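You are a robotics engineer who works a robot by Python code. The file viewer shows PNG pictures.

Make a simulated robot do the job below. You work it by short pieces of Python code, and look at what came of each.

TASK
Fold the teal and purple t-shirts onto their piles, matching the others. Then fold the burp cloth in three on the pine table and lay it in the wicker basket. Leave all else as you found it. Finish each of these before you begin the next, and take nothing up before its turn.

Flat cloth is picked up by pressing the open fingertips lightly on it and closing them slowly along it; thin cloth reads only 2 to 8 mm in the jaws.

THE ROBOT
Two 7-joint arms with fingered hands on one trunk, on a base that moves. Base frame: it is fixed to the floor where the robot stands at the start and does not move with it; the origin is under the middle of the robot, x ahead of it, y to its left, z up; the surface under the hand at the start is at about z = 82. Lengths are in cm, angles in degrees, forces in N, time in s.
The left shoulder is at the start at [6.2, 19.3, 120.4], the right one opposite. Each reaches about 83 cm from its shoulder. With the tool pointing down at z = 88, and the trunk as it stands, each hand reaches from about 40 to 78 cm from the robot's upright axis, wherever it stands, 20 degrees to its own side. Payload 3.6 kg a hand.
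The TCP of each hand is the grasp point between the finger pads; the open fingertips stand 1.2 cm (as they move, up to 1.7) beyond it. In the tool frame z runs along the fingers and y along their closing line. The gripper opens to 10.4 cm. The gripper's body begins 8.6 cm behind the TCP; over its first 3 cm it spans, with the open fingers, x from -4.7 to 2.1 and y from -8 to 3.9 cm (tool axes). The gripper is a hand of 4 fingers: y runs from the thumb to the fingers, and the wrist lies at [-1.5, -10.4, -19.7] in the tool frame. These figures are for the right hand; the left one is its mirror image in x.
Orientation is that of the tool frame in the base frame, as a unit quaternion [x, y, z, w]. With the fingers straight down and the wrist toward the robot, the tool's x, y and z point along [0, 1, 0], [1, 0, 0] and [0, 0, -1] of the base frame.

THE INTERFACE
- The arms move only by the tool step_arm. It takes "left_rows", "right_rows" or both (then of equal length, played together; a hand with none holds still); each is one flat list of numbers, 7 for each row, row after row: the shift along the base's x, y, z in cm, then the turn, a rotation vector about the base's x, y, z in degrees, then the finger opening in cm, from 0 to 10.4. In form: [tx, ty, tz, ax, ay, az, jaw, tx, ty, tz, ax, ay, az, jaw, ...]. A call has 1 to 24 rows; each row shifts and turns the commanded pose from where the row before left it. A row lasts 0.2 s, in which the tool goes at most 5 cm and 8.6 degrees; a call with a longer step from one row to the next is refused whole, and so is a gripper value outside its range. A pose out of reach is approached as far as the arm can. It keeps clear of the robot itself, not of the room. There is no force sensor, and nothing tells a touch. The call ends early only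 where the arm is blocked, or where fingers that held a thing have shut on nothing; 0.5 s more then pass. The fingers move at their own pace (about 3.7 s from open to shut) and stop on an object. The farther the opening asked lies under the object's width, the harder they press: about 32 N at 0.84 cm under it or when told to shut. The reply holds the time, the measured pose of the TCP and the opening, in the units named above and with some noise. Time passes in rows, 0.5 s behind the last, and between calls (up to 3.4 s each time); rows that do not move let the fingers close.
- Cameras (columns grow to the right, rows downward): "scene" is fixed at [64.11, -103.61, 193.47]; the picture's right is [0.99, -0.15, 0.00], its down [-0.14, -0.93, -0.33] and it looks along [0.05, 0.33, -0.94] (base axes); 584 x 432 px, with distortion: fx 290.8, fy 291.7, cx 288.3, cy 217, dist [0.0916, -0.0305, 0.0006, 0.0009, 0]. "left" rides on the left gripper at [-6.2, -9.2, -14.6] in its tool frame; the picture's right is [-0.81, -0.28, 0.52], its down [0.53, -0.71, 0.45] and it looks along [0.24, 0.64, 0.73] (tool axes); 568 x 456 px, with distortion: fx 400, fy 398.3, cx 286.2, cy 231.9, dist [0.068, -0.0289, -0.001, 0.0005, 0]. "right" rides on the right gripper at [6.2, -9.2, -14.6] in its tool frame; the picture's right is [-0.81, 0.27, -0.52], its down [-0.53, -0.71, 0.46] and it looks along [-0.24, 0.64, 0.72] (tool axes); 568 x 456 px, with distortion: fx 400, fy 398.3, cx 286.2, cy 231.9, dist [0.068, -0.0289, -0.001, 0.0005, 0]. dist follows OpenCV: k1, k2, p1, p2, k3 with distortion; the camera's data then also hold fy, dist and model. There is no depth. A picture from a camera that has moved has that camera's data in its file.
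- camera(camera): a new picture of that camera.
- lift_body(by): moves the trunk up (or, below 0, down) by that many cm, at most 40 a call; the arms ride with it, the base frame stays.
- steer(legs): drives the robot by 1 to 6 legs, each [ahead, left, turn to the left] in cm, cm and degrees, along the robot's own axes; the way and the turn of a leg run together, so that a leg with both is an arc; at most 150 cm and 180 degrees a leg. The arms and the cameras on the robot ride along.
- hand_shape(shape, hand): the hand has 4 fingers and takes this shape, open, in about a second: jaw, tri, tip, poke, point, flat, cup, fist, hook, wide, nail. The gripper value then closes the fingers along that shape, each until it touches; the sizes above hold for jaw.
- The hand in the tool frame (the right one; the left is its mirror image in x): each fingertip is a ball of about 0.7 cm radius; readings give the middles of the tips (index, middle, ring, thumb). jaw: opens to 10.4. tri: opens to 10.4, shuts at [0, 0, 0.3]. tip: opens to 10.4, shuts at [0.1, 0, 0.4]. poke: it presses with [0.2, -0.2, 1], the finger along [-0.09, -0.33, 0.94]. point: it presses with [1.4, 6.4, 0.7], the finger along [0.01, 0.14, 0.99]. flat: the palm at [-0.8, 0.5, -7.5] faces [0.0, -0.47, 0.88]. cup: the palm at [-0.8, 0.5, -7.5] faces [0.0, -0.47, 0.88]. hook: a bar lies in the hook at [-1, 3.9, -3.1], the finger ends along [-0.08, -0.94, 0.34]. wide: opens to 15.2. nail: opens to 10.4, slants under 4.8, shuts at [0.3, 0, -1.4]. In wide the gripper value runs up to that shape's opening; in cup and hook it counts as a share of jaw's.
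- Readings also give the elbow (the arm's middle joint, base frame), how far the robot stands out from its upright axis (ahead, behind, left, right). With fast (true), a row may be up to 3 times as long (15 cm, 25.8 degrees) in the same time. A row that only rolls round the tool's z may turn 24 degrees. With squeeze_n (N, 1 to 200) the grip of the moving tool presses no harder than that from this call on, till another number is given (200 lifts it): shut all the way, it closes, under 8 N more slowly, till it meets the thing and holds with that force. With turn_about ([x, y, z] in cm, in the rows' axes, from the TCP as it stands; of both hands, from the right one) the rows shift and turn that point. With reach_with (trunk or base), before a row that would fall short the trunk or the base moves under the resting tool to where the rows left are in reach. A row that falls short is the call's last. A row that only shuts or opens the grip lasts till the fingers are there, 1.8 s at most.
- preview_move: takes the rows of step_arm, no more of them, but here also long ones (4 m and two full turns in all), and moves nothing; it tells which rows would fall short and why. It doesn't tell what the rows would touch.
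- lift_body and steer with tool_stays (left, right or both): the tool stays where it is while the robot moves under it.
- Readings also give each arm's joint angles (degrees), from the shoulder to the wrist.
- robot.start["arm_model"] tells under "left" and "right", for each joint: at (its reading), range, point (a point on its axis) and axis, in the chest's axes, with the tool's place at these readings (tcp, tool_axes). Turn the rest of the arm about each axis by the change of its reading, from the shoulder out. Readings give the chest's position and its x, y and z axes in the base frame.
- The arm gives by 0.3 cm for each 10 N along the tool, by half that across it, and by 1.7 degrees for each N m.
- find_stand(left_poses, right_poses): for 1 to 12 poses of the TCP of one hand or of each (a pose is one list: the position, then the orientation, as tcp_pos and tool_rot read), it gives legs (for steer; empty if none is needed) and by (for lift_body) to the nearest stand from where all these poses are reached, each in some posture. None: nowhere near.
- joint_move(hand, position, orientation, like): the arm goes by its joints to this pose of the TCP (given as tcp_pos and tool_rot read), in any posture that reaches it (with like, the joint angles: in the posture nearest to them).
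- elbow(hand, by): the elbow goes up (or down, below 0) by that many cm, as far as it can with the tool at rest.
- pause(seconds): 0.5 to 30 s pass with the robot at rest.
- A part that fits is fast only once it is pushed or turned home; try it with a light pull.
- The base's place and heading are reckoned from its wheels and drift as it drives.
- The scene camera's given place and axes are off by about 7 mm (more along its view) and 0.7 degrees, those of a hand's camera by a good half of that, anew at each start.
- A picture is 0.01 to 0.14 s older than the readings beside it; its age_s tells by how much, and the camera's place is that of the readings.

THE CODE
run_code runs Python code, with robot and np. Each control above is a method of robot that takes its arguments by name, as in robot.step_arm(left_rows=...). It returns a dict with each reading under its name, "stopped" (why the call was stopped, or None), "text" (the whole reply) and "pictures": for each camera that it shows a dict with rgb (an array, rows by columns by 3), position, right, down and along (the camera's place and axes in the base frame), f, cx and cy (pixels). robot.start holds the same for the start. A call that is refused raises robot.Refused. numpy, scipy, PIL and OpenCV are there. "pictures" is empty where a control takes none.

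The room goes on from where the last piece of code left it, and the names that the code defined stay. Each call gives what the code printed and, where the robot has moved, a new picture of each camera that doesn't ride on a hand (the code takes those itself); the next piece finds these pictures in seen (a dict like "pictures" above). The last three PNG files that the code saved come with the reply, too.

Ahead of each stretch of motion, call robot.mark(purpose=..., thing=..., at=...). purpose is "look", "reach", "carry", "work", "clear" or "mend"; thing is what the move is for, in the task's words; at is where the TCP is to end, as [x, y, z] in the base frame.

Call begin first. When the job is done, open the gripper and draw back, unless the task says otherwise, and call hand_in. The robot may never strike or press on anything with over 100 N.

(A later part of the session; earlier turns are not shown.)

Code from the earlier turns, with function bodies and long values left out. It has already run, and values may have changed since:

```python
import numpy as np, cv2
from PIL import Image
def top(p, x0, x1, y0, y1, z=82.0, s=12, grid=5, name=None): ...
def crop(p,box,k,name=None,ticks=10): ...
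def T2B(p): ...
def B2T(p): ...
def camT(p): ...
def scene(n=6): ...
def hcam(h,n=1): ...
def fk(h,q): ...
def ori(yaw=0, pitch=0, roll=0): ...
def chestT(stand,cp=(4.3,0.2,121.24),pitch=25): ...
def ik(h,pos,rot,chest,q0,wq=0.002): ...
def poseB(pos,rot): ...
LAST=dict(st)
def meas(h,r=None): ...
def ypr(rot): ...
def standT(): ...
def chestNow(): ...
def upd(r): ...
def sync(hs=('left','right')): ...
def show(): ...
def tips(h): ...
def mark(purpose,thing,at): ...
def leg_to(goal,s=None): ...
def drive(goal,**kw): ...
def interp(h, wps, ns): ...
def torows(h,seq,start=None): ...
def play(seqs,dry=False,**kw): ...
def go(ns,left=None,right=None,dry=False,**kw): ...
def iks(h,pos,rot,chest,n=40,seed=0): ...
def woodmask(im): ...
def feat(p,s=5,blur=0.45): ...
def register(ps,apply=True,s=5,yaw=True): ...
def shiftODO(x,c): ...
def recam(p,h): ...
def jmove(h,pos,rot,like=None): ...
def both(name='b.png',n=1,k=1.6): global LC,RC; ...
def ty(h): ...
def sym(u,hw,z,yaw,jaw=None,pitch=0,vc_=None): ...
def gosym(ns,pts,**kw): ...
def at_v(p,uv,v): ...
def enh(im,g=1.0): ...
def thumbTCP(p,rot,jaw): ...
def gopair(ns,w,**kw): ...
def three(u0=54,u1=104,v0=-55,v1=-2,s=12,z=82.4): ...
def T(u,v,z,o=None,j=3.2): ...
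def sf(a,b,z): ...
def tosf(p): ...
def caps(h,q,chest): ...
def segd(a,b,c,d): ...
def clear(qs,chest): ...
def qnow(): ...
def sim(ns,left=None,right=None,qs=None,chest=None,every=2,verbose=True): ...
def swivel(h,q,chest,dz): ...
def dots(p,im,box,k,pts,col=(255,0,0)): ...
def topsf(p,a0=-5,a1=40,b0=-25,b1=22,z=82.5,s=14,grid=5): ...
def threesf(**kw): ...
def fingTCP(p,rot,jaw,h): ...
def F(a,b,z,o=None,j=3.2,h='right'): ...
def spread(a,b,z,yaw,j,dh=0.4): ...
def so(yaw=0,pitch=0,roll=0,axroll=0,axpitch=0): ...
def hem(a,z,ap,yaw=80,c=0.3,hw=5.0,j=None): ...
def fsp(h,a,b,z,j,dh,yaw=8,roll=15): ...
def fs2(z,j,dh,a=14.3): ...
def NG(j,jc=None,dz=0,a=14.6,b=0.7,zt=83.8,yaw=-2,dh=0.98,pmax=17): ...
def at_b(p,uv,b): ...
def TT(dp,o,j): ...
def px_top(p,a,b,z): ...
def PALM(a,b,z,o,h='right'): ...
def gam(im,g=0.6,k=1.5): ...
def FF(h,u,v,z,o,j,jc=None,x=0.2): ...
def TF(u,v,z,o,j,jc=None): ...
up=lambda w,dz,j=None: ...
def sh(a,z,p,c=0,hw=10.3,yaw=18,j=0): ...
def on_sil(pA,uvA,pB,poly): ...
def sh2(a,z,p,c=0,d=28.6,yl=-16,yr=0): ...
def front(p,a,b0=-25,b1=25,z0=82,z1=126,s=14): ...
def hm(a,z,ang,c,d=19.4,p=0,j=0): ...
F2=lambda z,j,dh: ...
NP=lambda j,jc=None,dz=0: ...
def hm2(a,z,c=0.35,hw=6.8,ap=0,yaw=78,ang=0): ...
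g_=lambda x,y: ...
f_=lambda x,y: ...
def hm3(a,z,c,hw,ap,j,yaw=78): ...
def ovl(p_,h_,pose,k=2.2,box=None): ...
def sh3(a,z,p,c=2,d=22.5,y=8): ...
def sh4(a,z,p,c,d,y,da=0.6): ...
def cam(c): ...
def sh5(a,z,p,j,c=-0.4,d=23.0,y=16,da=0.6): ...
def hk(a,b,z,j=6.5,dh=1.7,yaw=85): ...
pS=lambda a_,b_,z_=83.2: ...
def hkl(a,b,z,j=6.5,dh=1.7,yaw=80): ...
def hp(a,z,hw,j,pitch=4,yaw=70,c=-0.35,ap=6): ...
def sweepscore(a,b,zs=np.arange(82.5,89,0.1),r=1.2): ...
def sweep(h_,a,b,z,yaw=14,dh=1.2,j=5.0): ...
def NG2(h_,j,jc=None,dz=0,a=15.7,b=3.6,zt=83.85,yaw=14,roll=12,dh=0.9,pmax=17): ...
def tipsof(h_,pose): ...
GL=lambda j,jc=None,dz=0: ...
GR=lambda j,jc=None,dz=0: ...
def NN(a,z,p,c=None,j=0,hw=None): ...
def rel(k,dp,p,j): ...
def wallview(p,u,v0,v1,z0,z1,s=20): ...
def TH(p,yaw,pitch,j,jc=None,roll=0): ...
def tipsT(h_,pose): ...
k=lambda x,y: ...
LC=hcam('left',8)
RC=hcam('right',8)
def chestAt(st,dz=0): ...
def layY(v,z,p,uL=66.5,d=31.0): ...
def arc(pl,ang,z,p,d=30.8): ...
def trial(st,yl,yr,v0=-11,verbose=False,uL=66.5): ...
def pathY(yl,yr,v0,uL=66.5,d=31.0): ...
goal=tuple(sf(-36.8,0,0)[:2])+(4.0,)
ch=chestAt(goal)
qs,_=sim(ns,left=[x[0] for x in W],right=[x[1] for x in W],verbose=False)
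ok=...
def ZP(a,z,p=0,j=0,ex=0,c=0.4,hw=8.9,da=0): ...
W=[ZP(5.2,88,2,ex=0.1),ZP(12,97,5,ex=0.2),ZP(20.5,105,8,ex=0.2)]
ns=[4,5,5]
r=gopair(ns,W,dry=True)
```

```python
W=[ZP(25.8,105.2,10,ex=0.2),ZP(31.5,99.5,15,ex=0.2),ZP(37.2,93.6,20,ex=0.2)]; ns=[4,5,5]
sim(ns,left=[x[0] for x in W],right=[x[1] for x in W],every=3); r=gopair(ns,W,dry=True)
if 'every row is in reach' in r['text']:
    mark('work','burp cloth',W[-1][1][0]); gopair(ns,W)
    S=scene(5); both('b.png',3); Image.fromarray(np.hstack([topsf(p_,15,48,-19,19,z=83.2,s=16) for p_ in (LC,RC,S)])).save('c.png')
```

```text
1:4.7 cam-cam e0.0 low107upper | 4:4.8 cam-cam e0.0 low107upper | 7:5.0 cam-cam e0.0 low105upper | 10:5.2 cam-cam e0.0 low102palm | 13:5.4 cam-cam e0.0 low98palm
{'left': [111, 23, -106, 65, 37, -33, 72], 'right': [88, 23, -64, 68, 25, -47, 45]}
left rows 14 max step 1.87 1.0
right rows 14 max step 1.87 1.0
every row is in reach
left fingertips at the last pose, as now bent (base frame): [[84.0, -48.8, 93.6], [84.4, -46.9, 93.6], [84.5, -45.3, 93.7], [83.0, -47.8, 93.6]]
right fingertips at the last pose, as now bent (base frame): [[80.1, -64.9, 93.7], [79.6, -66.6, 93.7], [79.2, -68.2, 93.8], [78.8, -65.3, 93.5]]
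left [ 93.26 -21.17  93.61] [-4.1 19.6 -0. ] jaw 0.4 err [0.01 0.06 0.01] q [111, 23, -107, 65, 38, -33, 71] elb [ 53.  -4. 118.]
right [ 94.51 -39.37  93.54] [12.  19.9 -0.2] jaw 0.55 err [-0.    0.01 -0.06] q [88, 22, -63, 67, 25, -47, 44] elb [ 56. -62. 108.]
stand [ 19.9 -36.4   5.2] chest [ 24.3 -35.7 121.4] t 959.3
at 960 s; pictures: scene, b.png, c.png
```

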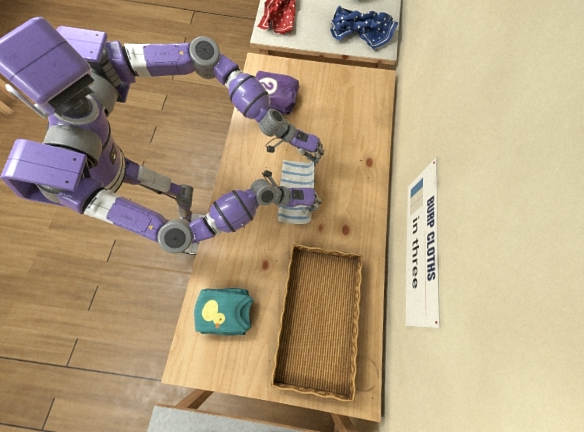

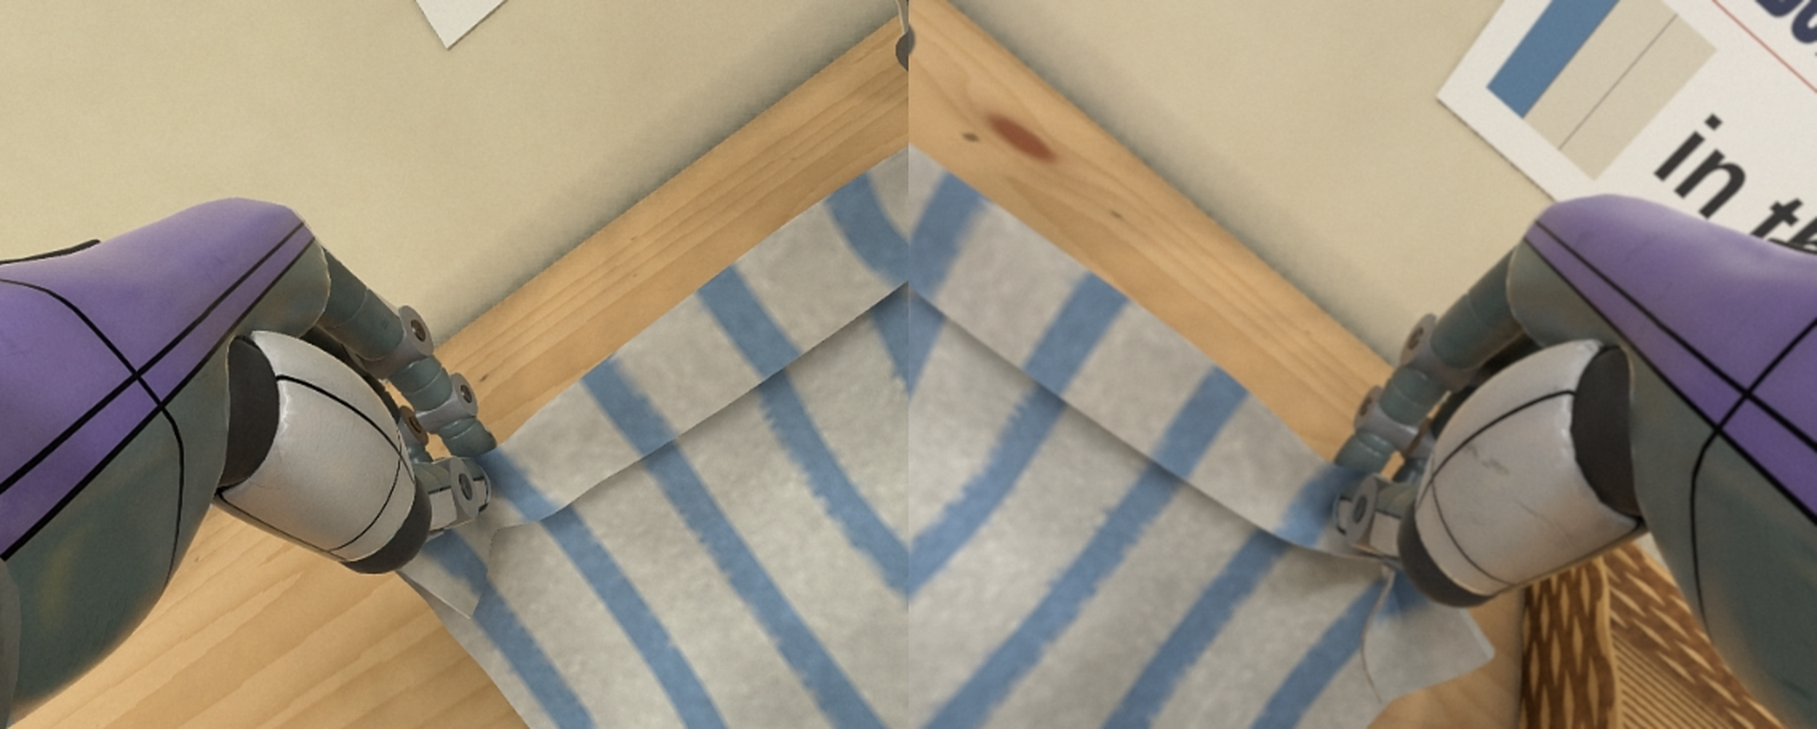

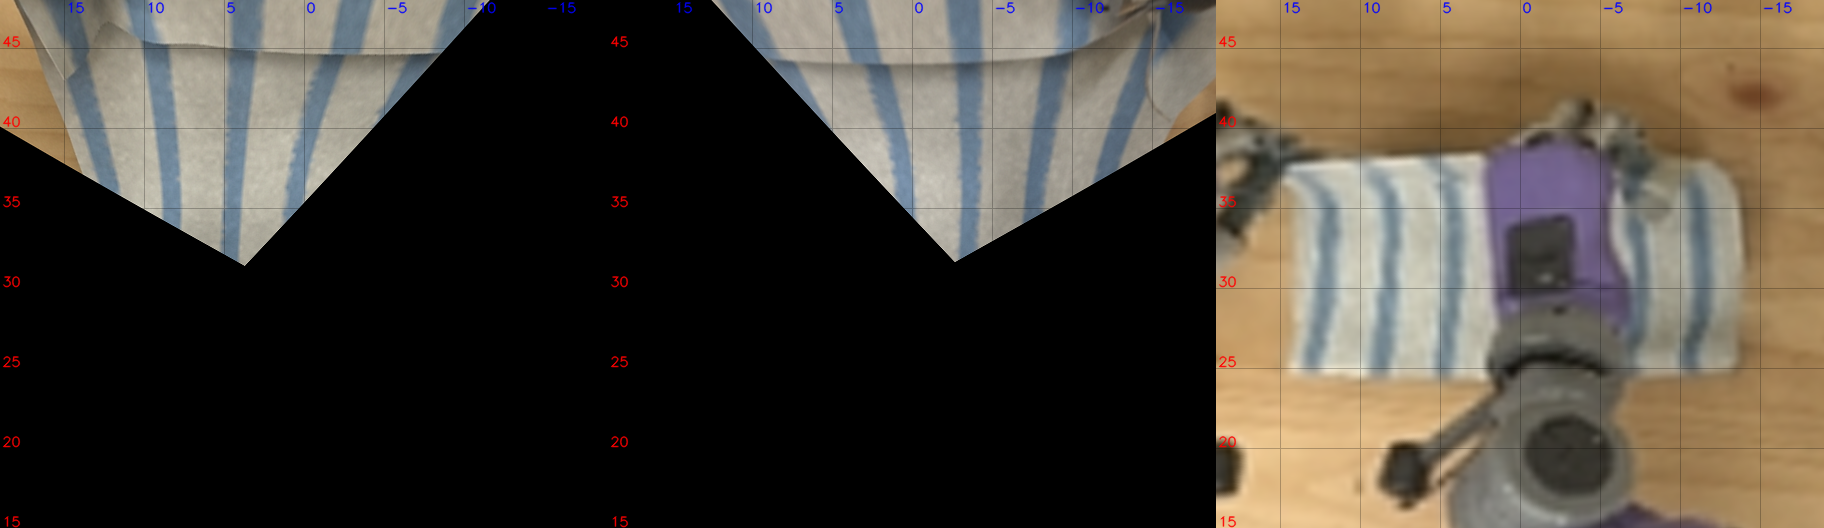

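```python
W=[ZP(36.6,90.8,19,ex=0.2),ZP(33.6,87.8,14,ex=0.2),ZP(30.3,85.6,8,ex=0.15)]; ns=[3,4,5]
sim(ns,left=[x[0] for x in W],right=[x[1] for x in W],every=3); r=gopair(ns,W,dry=True)
if 'every row is in reach' in r['text']:
    mark('work','burp cloth',W[-1][1][0]); gopair(ns,W)
    S=scene(5); both('b.png',3); Image.fromarray(np.hstack([topsf(p_,15,48,-19,19,z=83.4,s=16) for p_ in (LC,RC,S)])).save('c.png')
```

```text
2:5.3 cam-cam e0.0 low95palm | 5:5.1 cam-cam e0.0 low93palm | 8:4.9 cam-cam e0.0 low92palm | 11:4.5 cam-cam e0.0 low91palm
{'left': [107, 25, -110, 72, 43, -38, 71], 'right': [81, 25, -66, 74, 29, -54, 46]}
left rows 12 max step 1.16 1.3
right rows 12 max step 1.16 1.3
every row is in reach
left fingertips at the last pose, as now bent (base frame): [[77.2, -47.2, 85.4], [77.6, -45.4, 85.4], [77.8, -43.7, 85.7], [76.3, -46.2, 85.6]]
right fingertips at the last pose, as now bent (base frame): [[73.4, -63.3, 85.5], [72.9, -64.9, 85.5], [72.5, -66.5, 85.7], [72.0, -63.7, 85.6]]
left [ 86.31 -21.67  85.66] [-4.   8.  -0.1] jaw 0.4 err [-0.06  0.09  0.06] q [107, 25, -110, 73, 43, -38, 71] elb [ 52.  -3. 116.]
right [ 87.66 -39.87  85.61] [11.9  8.   0.1] jaw 0.55 err [ 0.03 -0.05  0.01] q [82, 26, -66, 74, 29, -54, 46] elb [ 54. -64. 105.]
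stand [ 19.9 -36.4   5.2] chest [ 24.4 -35.7 121.3] t 962.4
at 963 s; pictures: scene, b.png, c.png
```

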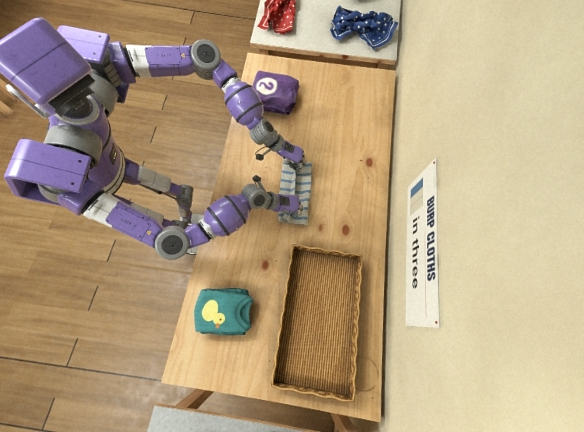

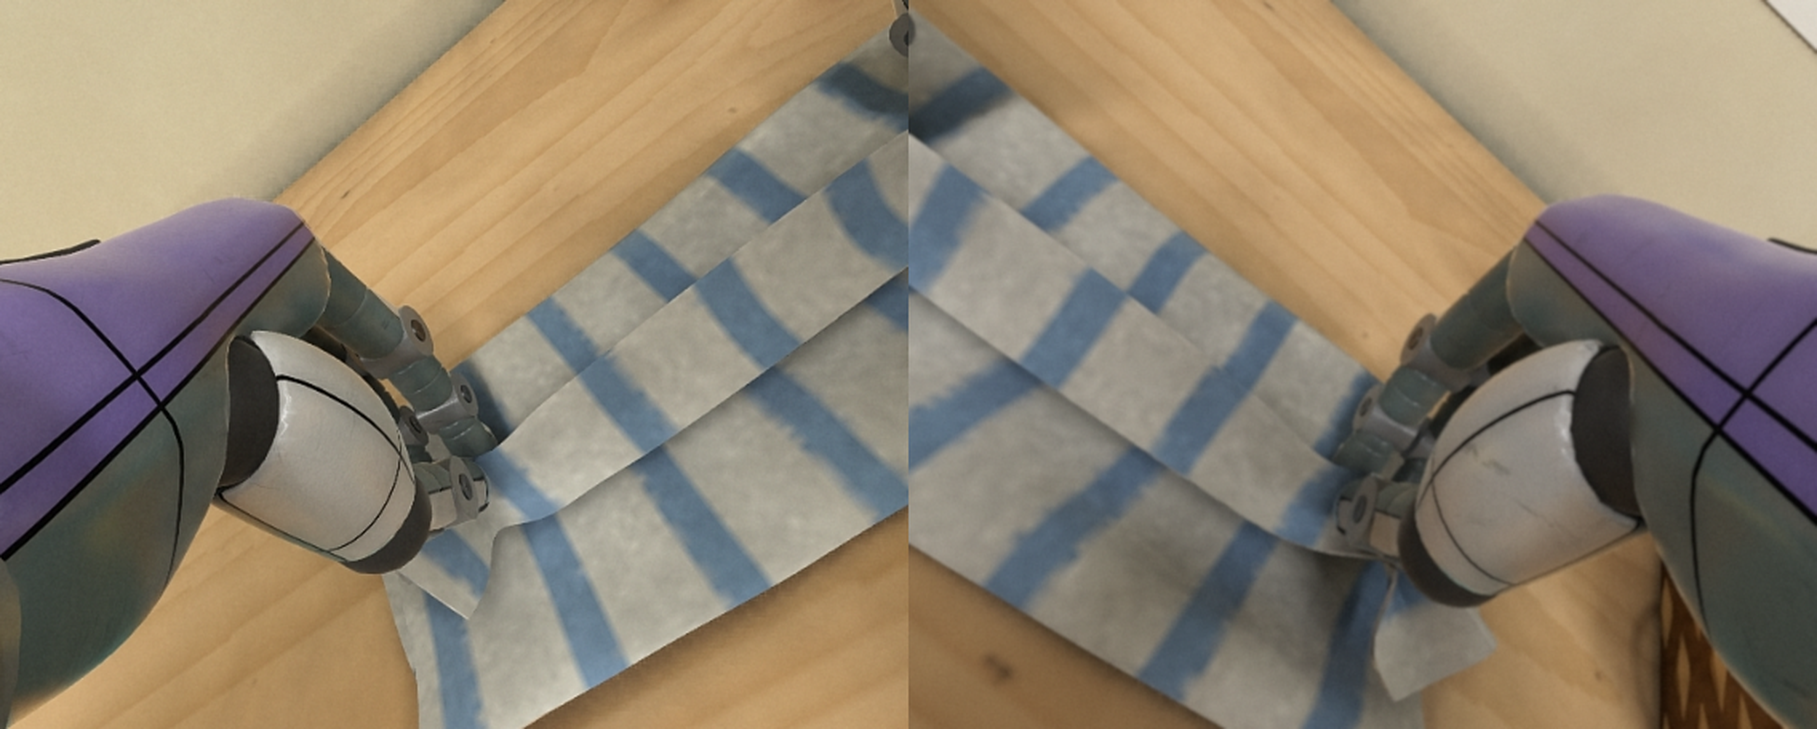

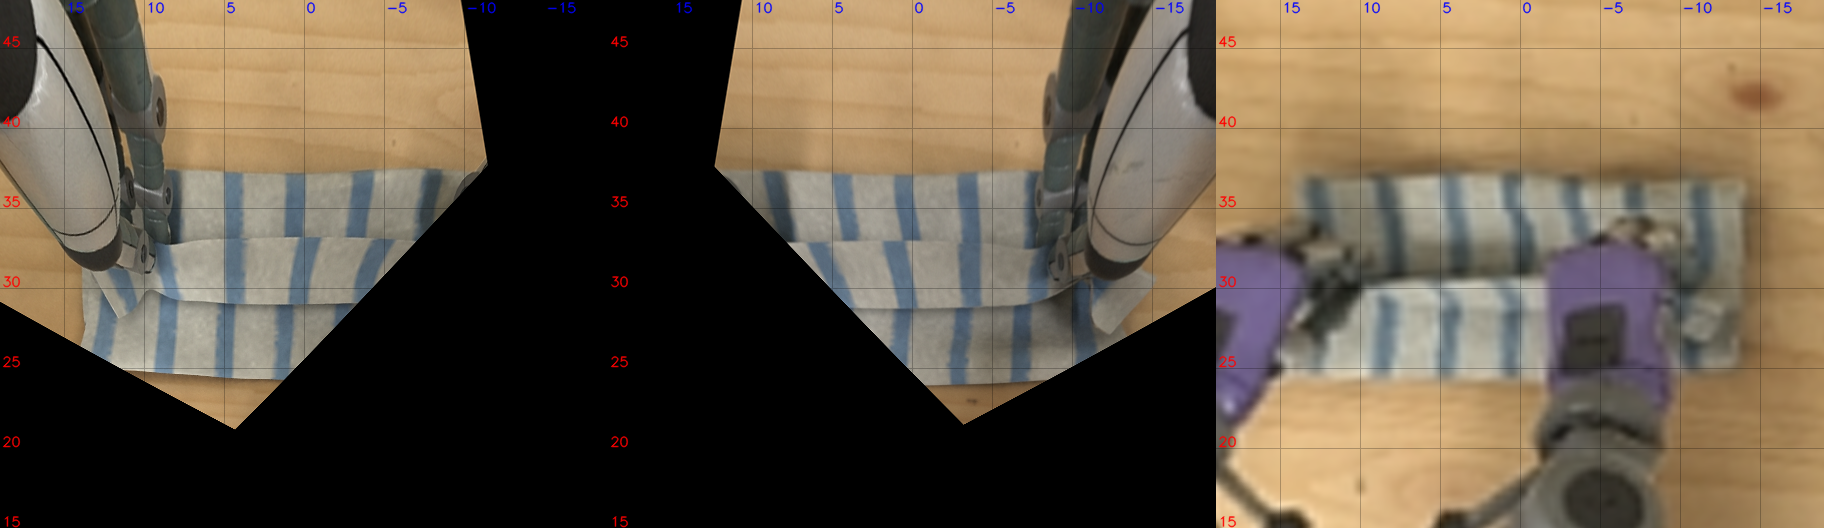

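```python
for a_ in (25.8,27,28): print(a_,[sweepscore(a_,b_,zs=np.arange(82,86,0.1),r=1.0) for b_ in (1,-3)])
for a_ in (34,35,36): print(a_,[sweepscore(a_,b_,zs=np.arange(82,86,0.1),r=1.0) for b_ in (4,0.3,-3.5)])
```

```text
25.8 [(np.float64(85.7), 0.12), (np.float64(82.0), 0.0)]
27 [(np.float64(85.9), 0.11), (np.float64(85.5), 0.44)]
28 [(np.float64(82.4), 0.97), (np.float64(84.6), 0.75)]
34 [(np.float64(82.8), 0.62), (np.float64(83.1), 0.42), (np.float64(83.1), 0.51)]
35 [(np.float64(82.7), 0.95), (np.float64(82.8), 0.87), (np.float64(83.0), 0.91)]
36 [(np.float64(83.1), 0.97), (np.float64(83.3), 0.96), (np.float64(83.7), 0.94)]
at 963 s; pictures: none, as the robot has not moved
```

```python
W=[ZP(29.8,83.9,3,0,ex=0.15),ZP(28.1,83.95,1,3.8,ex=0.15),ZP(27.9,84.0,1,4.0,ex=0.15),ZP(27.3,87,1,4.0,ex=0.4),ZP(24,95,2,4.0,ex=1.5)]; ns=[3,8,2,3,4]
r=gopair(ns,W,dry=True)
if 'every row is in reach' in r['text']:
    mark('clear','burp cloth',W[-1][1][0]); gopair(ns,W)
    S=scene(5); both('b.png',3); Image.fromarray(np.hstack([topsf(p_,15,48,-19,19,z=83.0,s=16) for p_ in (LC,RC,S)])).save('c.png')
```

```text
left rows 20 max step 2.72 1.7
right rows 20 max step 2.72 1.7
every row is in reach
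left fingertips at the last pose, as now bent (base frame): [[71.4, -44.5, 94.6], [71.8, -42.6, 94.7], [72.0, -40.9, 95.0], [70.5, -43.5, 95.0]]
right fingertips at the last pose, as now bent (base frame): [[66.9, -63.1, 94.8], [66.4, -64.8, 94.9], [66.1, -66.4, 95.1], [65.7, -63.5, 95.0]]
left [ 79.97 -20.78  95.04] [-4.1  1.7  0.2] jaw 3.9 err [-0.02  0.07  0.04] q [121, 35, -110, 95, 57, -52, 66] elb [ 50.   2. 122.]
right [ 81.45 -41.56  95.02] [11.9  2.  -0.3] jaw 4.1 err [0.01 0.04 0.02] q [87, 34, -62, 96, 40, -76, 47] elb [ 54. -68. 109.]
stand [ 19.9 -36.4   5.2] chest [ 24.4 -35.7 121.4] t 967.6
at 968 s; pictures: scene, b.png, c.png
```

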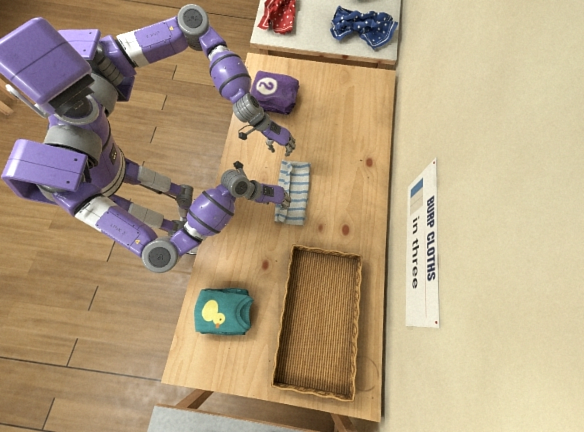

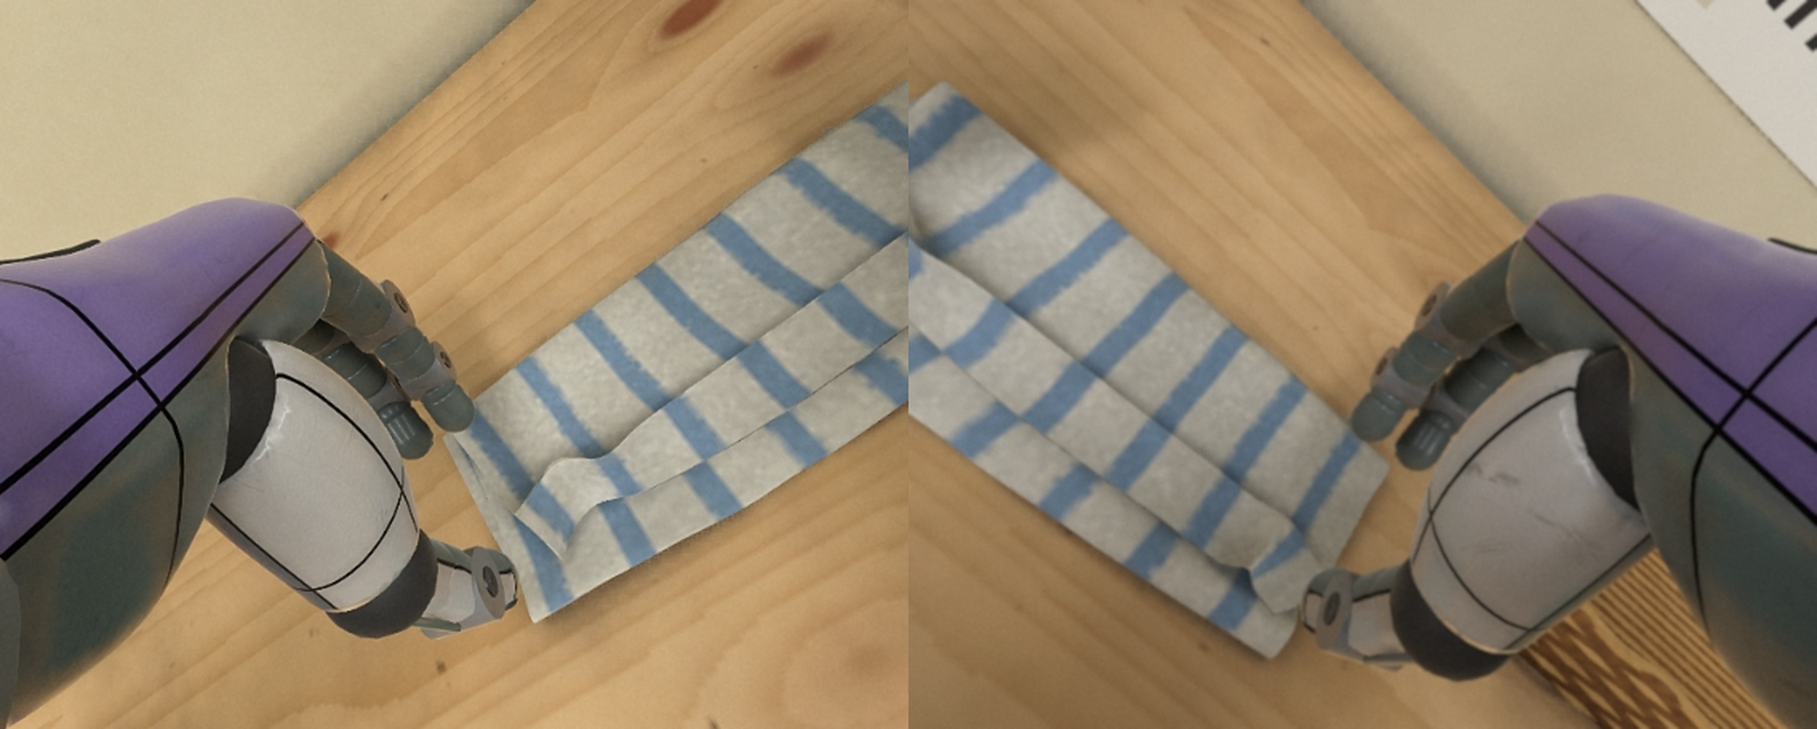

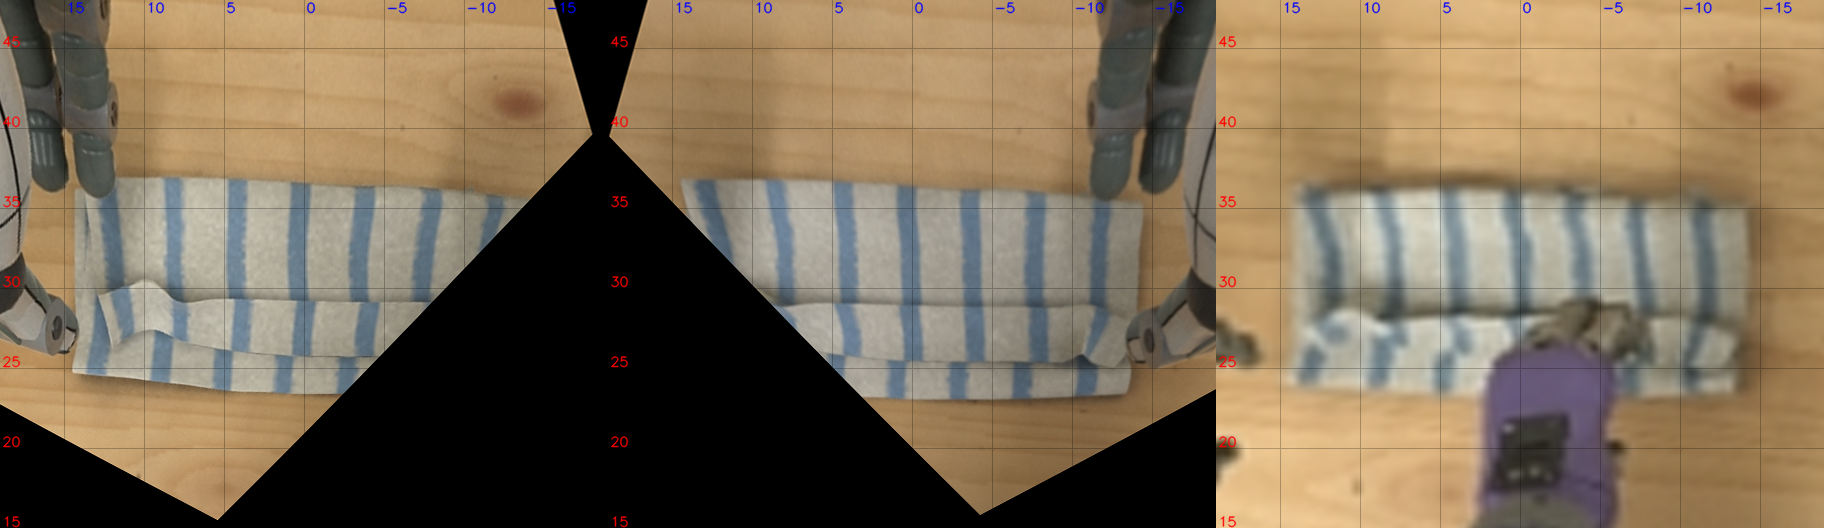

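```python
S=scene(8)
Image.fromarray(np.hstack([top(S,82,124,-108,-46,z=z_,s=14) for z_ in (83,89)])).save('a.png')
def EP(a,z,j=0,bl=9.1,br=-9.2,yaw=82,p=0,da=0): return (sf(a+da,bl,z),so(-yaw,p),j),(sf(a-da,br,z),so(yaw,p),j)
W=[EP(30.6,90,4.2,da=0.2),EP(30.6,86,4.2,da=0.2),EP(30.6,83.15,4.2,da=0.2)]; ns=[11,3,3]
sim(ns,left=[x[0] for x in W],right=[x[1] for x in W],every=2); r=gopair(ns,W,dry=True)
Image.fromarray(np.hstack([ovl(LC,'left',W[-1][0],k=2.4,box=(240,60,568,420)),ovl(RC,'right',W[-1][1],k=2.4,box=(0,60,328,420))])).save('c.png')
```

```text
0:9.2 cam-cam e0.0 low100palm | 2:13.6 fing-fing e0.0 low100palm | 4:11.8 fing-fing e0.0 low99palm | 6:10.2 fing-fing e0.0 low98palm | 8:8.9 fing-fing e0.0 low97palm | 10:8.0 fing-fing e1.7 low96palm | 12:8.0 fing-fing e2.0 low93palm | 14:7.9 fing-fing e2.4 low91palm | 16:7.9 fing-fing e2.8 low89palm
{'left': [98, 4, -80, 11, 117, -64, -89], 'right': [95, 5, -49, 11, 87, -68, -89]}
left rows 17 max step 1.51 6.7
right rows 17 max step 1.51 6.7
left hand would fall short: row 10, 11, 13, 14, 16 (row 10: the arm is stretched; short by 0.5 cm and 4.0 degrees; the last pose is in reach with the trunk moved by -10.0 cm; with reach_with the robot looks for a place from which the rows are in reach)
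right hand would fall short: row 11, 13, 14, 15, 17 (row 11: the arm is stretched; short by 0.7 cm and 6.0 degrees; the last pose is in reach with the trunk moved by -10.0 cm; with reach_with the robot looks for a place from which the rows are in reach)
left fingertips at the last pose, as now bent (base frame): [[76.0, -49.2, 82.8], [77.7, -49.3, 82.8], [79.3, -49.5, 83.2], [77.2, -43.7, 82.9]]
right fingertips at the last pose, as now bent (base frame): [[72.7, -61.6, 82.8], [74.3, -62.2, 82.8], [75.8, -62.8, 83.2], [71.2, -67.0, 82.9]]
at 968 s; pictures: scene, a.png, c.png
```

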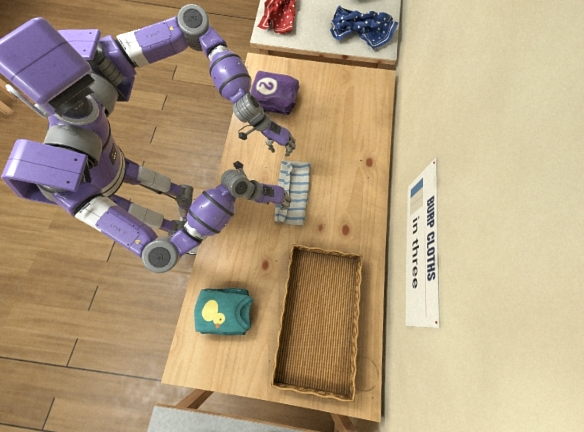

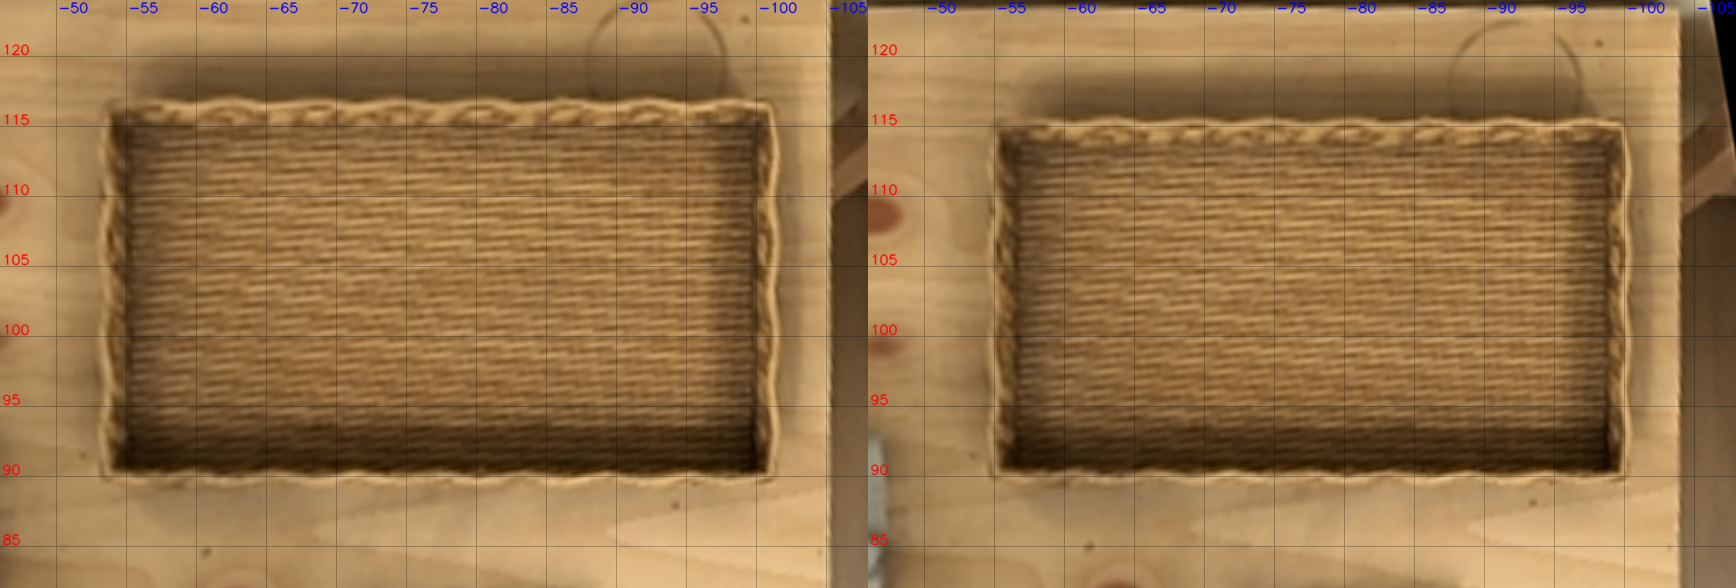

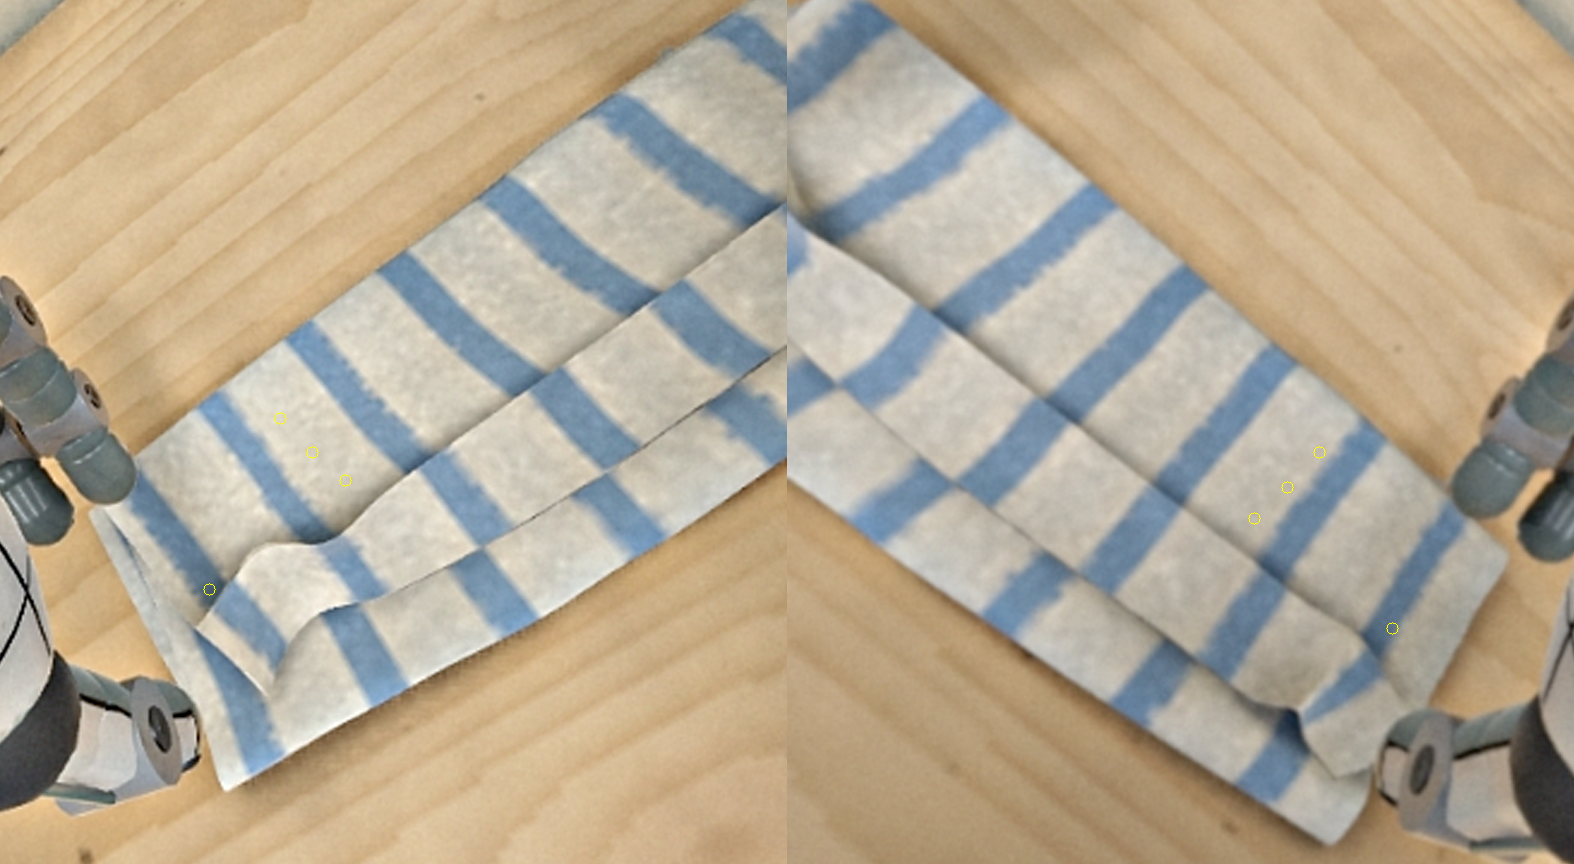

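```python
def SP(h_,ta,tb,yaw,j0,j,dz=0,z=83.35,p=-1.5):
    # thumb starts at (ta,tb); fingers stay put while the jaw opens from j0 to j
    o=so(yaw,p); y=o.apply([0,1,0]); y[2]=0; y/=np.linalg.norm(y)
    return (sf(ta,tb,z+dz)+y*(j0/2+0.68)-y*(j-j0)/2,o,j)
argL=('left',27.6,10.9,-18,3.4); argR=('right',26.2,-9.6,12,3.4)
W=[(SP(*argL,3.4,3),SP(*argR,3.4,3)),(SP(*argL,3.4),SP(*argR,3.4)),(SP(*argL,3.4),SP(*argR,3.4)),(SP(*argL,6.2),SP(*argR,5.8)),(SP(*argL,6.2),SP(*argR,5.8)),(SP(*argL,6.2,4),SP(*argR,5.8,4))]
ns=[4,3,1,8,2,3]
for w_ in (W[1],W[3]):
    for h_,ps in zip(('left','right'),w_): print(h_,[np.round(tosf(np.array(t_)),1).tolist() for t_ in tipsT(h_,ps)])
Image.fromarray(np.hstack([ovl(LC,'left',W[1][0],k=2.4,box=(240,60,568,420)),ovl(RC,'right',W[1][1],k=2.4,box=(0,60,328,420))])).save('c.png')
sim(ns,left=[x[0] for x in W],right=[x[1] for x in W],every=4); r=gopair(ns,W,dry=True)
```

```text
left [[32.0, 8.9], [32.5, 10.5], [33.1, 12.0], [27.5, 10.9]]
right [[30.7, -8.1], [31.1, -9.7], [31.6, -11.2], [26.2, -9.7]]
left [[32.0, 8.9], [32.5, 10.5], [33.1, 12.0], [24.9, 11.8]]
right [[30.7, -8.1], [31.1, -9.7], [31.6, -11.2], [23.9, -10.1]]
0:6.9 cam-cam e0.0 low98palm | 4:7.8 cam-cam e0.0 low90palm | 8:7.8 cam-cam e0.0 low89palm | 12:8.2 cam-cam e0.0 low89palm | 16:8.5 cam-cam e0.0 low89palm | 20:8.5 cam-cam e0.0 low93palm
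{'left': [110, 27, -108, 70, 70, -39, 38], 'right': [84, 28, -64, 77, 42, -64, 36]}
left rows 21 max step 3.49 2.6
right rows 21 max step 3.2 1.3
every row is in reach
left fingertips at the last pose, as now bent (base frame): [[77.0, -46.5, 86.9], [77.8, -45.0, 86.9], [78.7, -43.6, 87.3], [72.6, -43.0, 87.1]]
right fingertips at the last pose, as now bent (base frame): [[72.0, -63.3, 86.9], [71.9, -65.0, 86.9], [71.9, -66.7, 87.3], [66.5, -63.7, 87.1]]
at 968 s; pictures: scene, c.png
```

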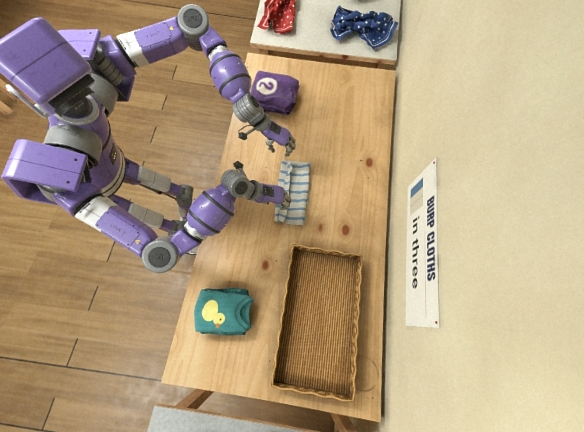

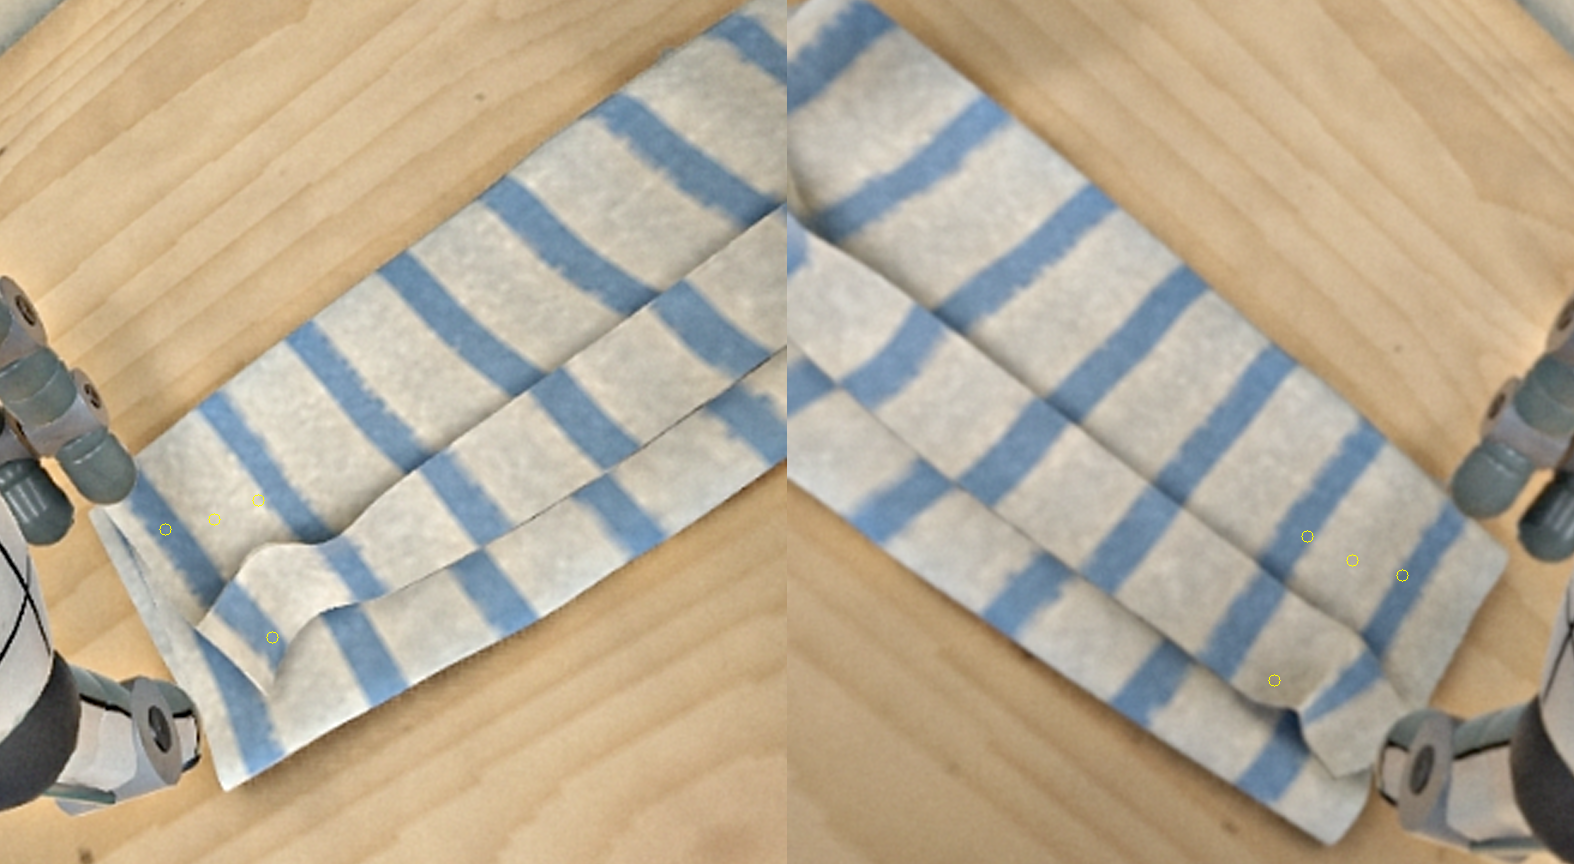

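```python
ns=[4,3,1,7,2,3]
mark('work','burp cloth',W[3][1][0]); gopair(ns,W)
S=scene(5); both('b.png',3); Image.fromarray(np.hstack([topsf(p_,15,48,-19,19,z=83.0,s=16) for p_ in (LC,RC,S)])).save('c.png')
```

```text
left [ 84.53 -20.66  87.4 ] [-14.   -1.7   0.3] jaw 6.12 err [0.   0.08 0.05] q [112, 26, -111, 70, 72, -38, 39] elb [ 53.  -2. 118.]
right [ 84.76 -40.66  87.36] [16.  -1.5 -0. ] jaw 5.8 err [0.02 0.06 0.01] q [85, 28, -65, 77, 42, -63, 36] elb [ 54. -65. 107.]
stand [ 19.9 -36.4   5.2] chest [ 24.4 -35.7 121.3] t 972.1
at 972 s; pictures: scene, b.png, c.png
```

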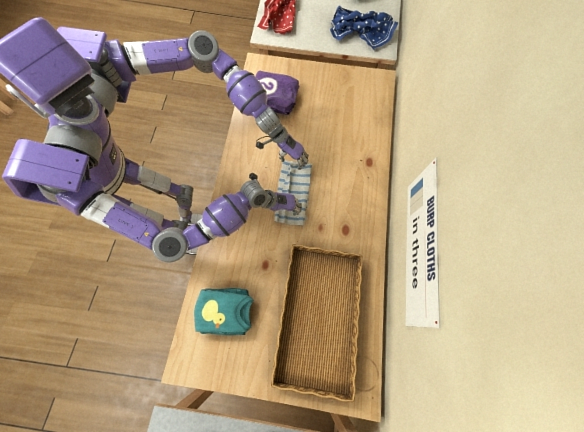

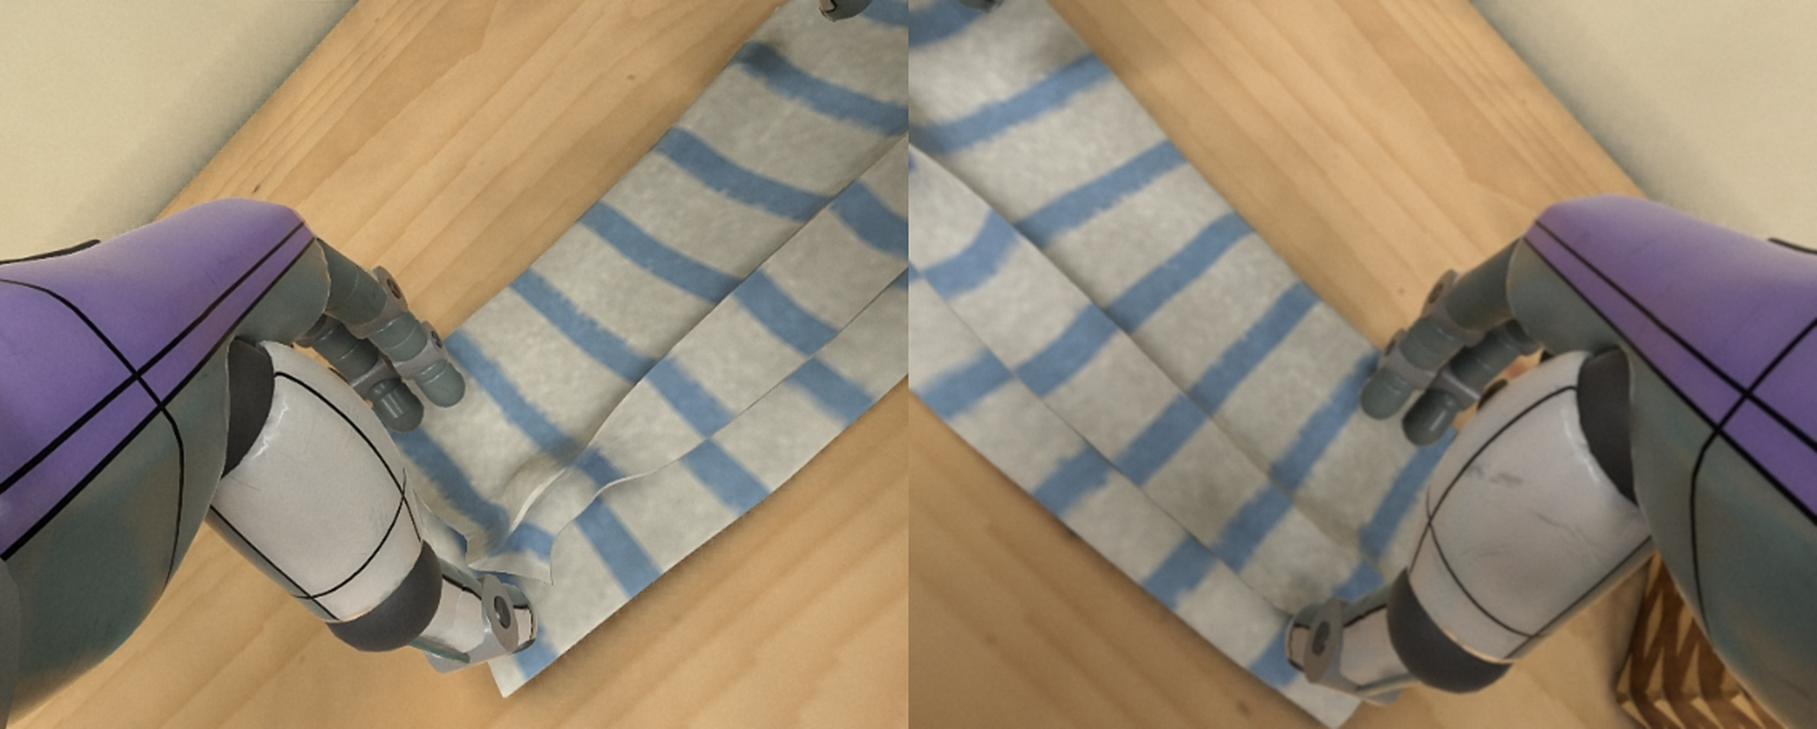

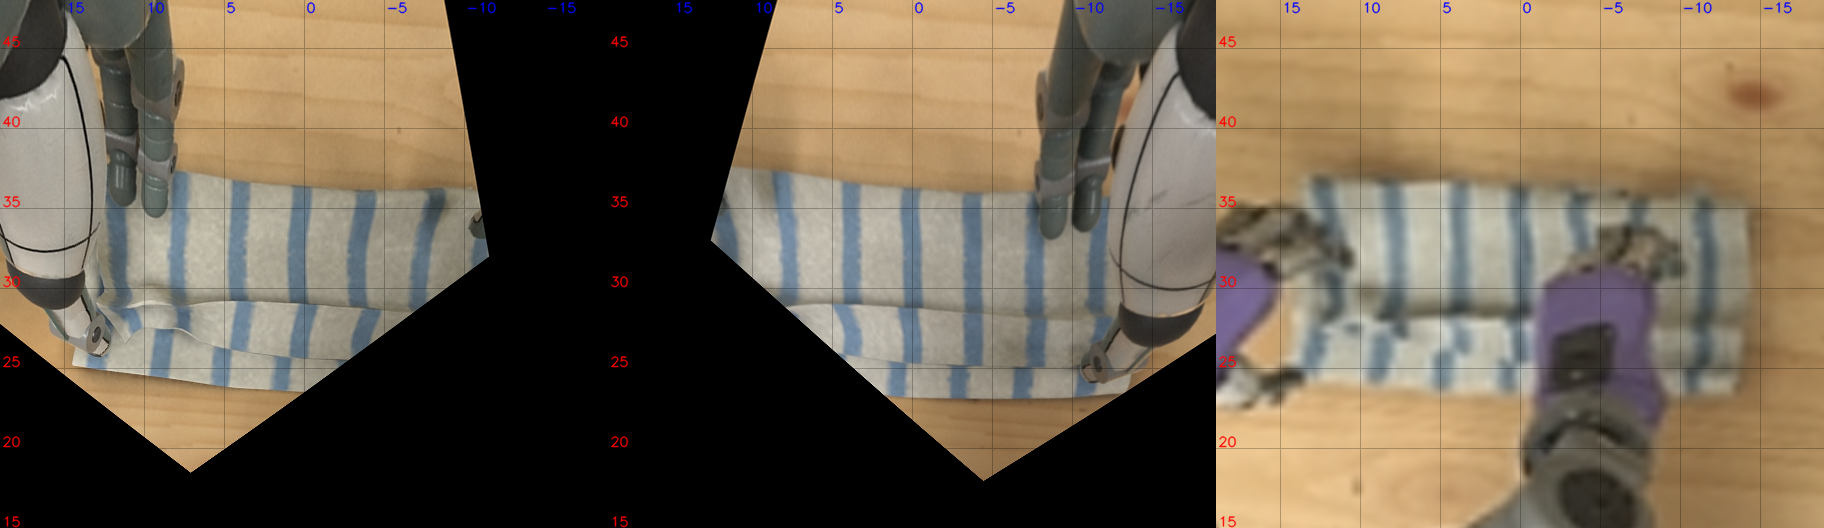

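```python
print(np.round(LAST['left_fingertips'],2),np.round(LAST['right_fingertips'],2))
print((tips('left')[:,2]-4).round(2),(tips('right')[:,2]-4).round(2))
for a_ in (26.3,27.2,28,30,32): print(a_,[(float(x),y) for x,y in [sweepscore(a_,b_,zs=np.arange(82,86,0.1),r=0.9) for b_ in (4,0.2,-3.4)]])
Image.fromarray(np.hstack([crop(dict(LC,rgb=gam(LC['rgb'],0.8,1.0)),(250,180,500,450),3.4),crop(dict(RC,rgb=gam(RC['rgb'],0.8,1.0)),(80,186,330,456),3.4)])).save('a.png')
```

```text
[[-0.63  3.8   0.44]
 [ 1.03  3.73  0.33]
 [ 2.69  3.78  0.06]
 [ 0.01 -3.88  0.31]] [[ 0.58  3.59  0.37]
 [-1.11  3.57  0.45]
 [-2.8   3.63 -0.05]
 [-0.01 -3.72  0.27]]
[82.85 82.97 83.24 83.2 ] [82.9  82.82 83.32 83.18]
26.3 [(82.2, 0.53), (82.5, 0.76), (82.7, 0.68)]
27.2 [(82.6, 0.86), (82.7, 0.82), (82.7, 0.87)]
28 [(83.7, 0.57), (83.4, 0.75), (83.0, 0.81)]
30 [(82.5, 0.63), (82.6, 0.64), (82.3, 0.97)]
32 [(82.4, 0.98), (82.3, 0.98), (82.2, 0.99)]
at 972 s; pictures: a.png
```

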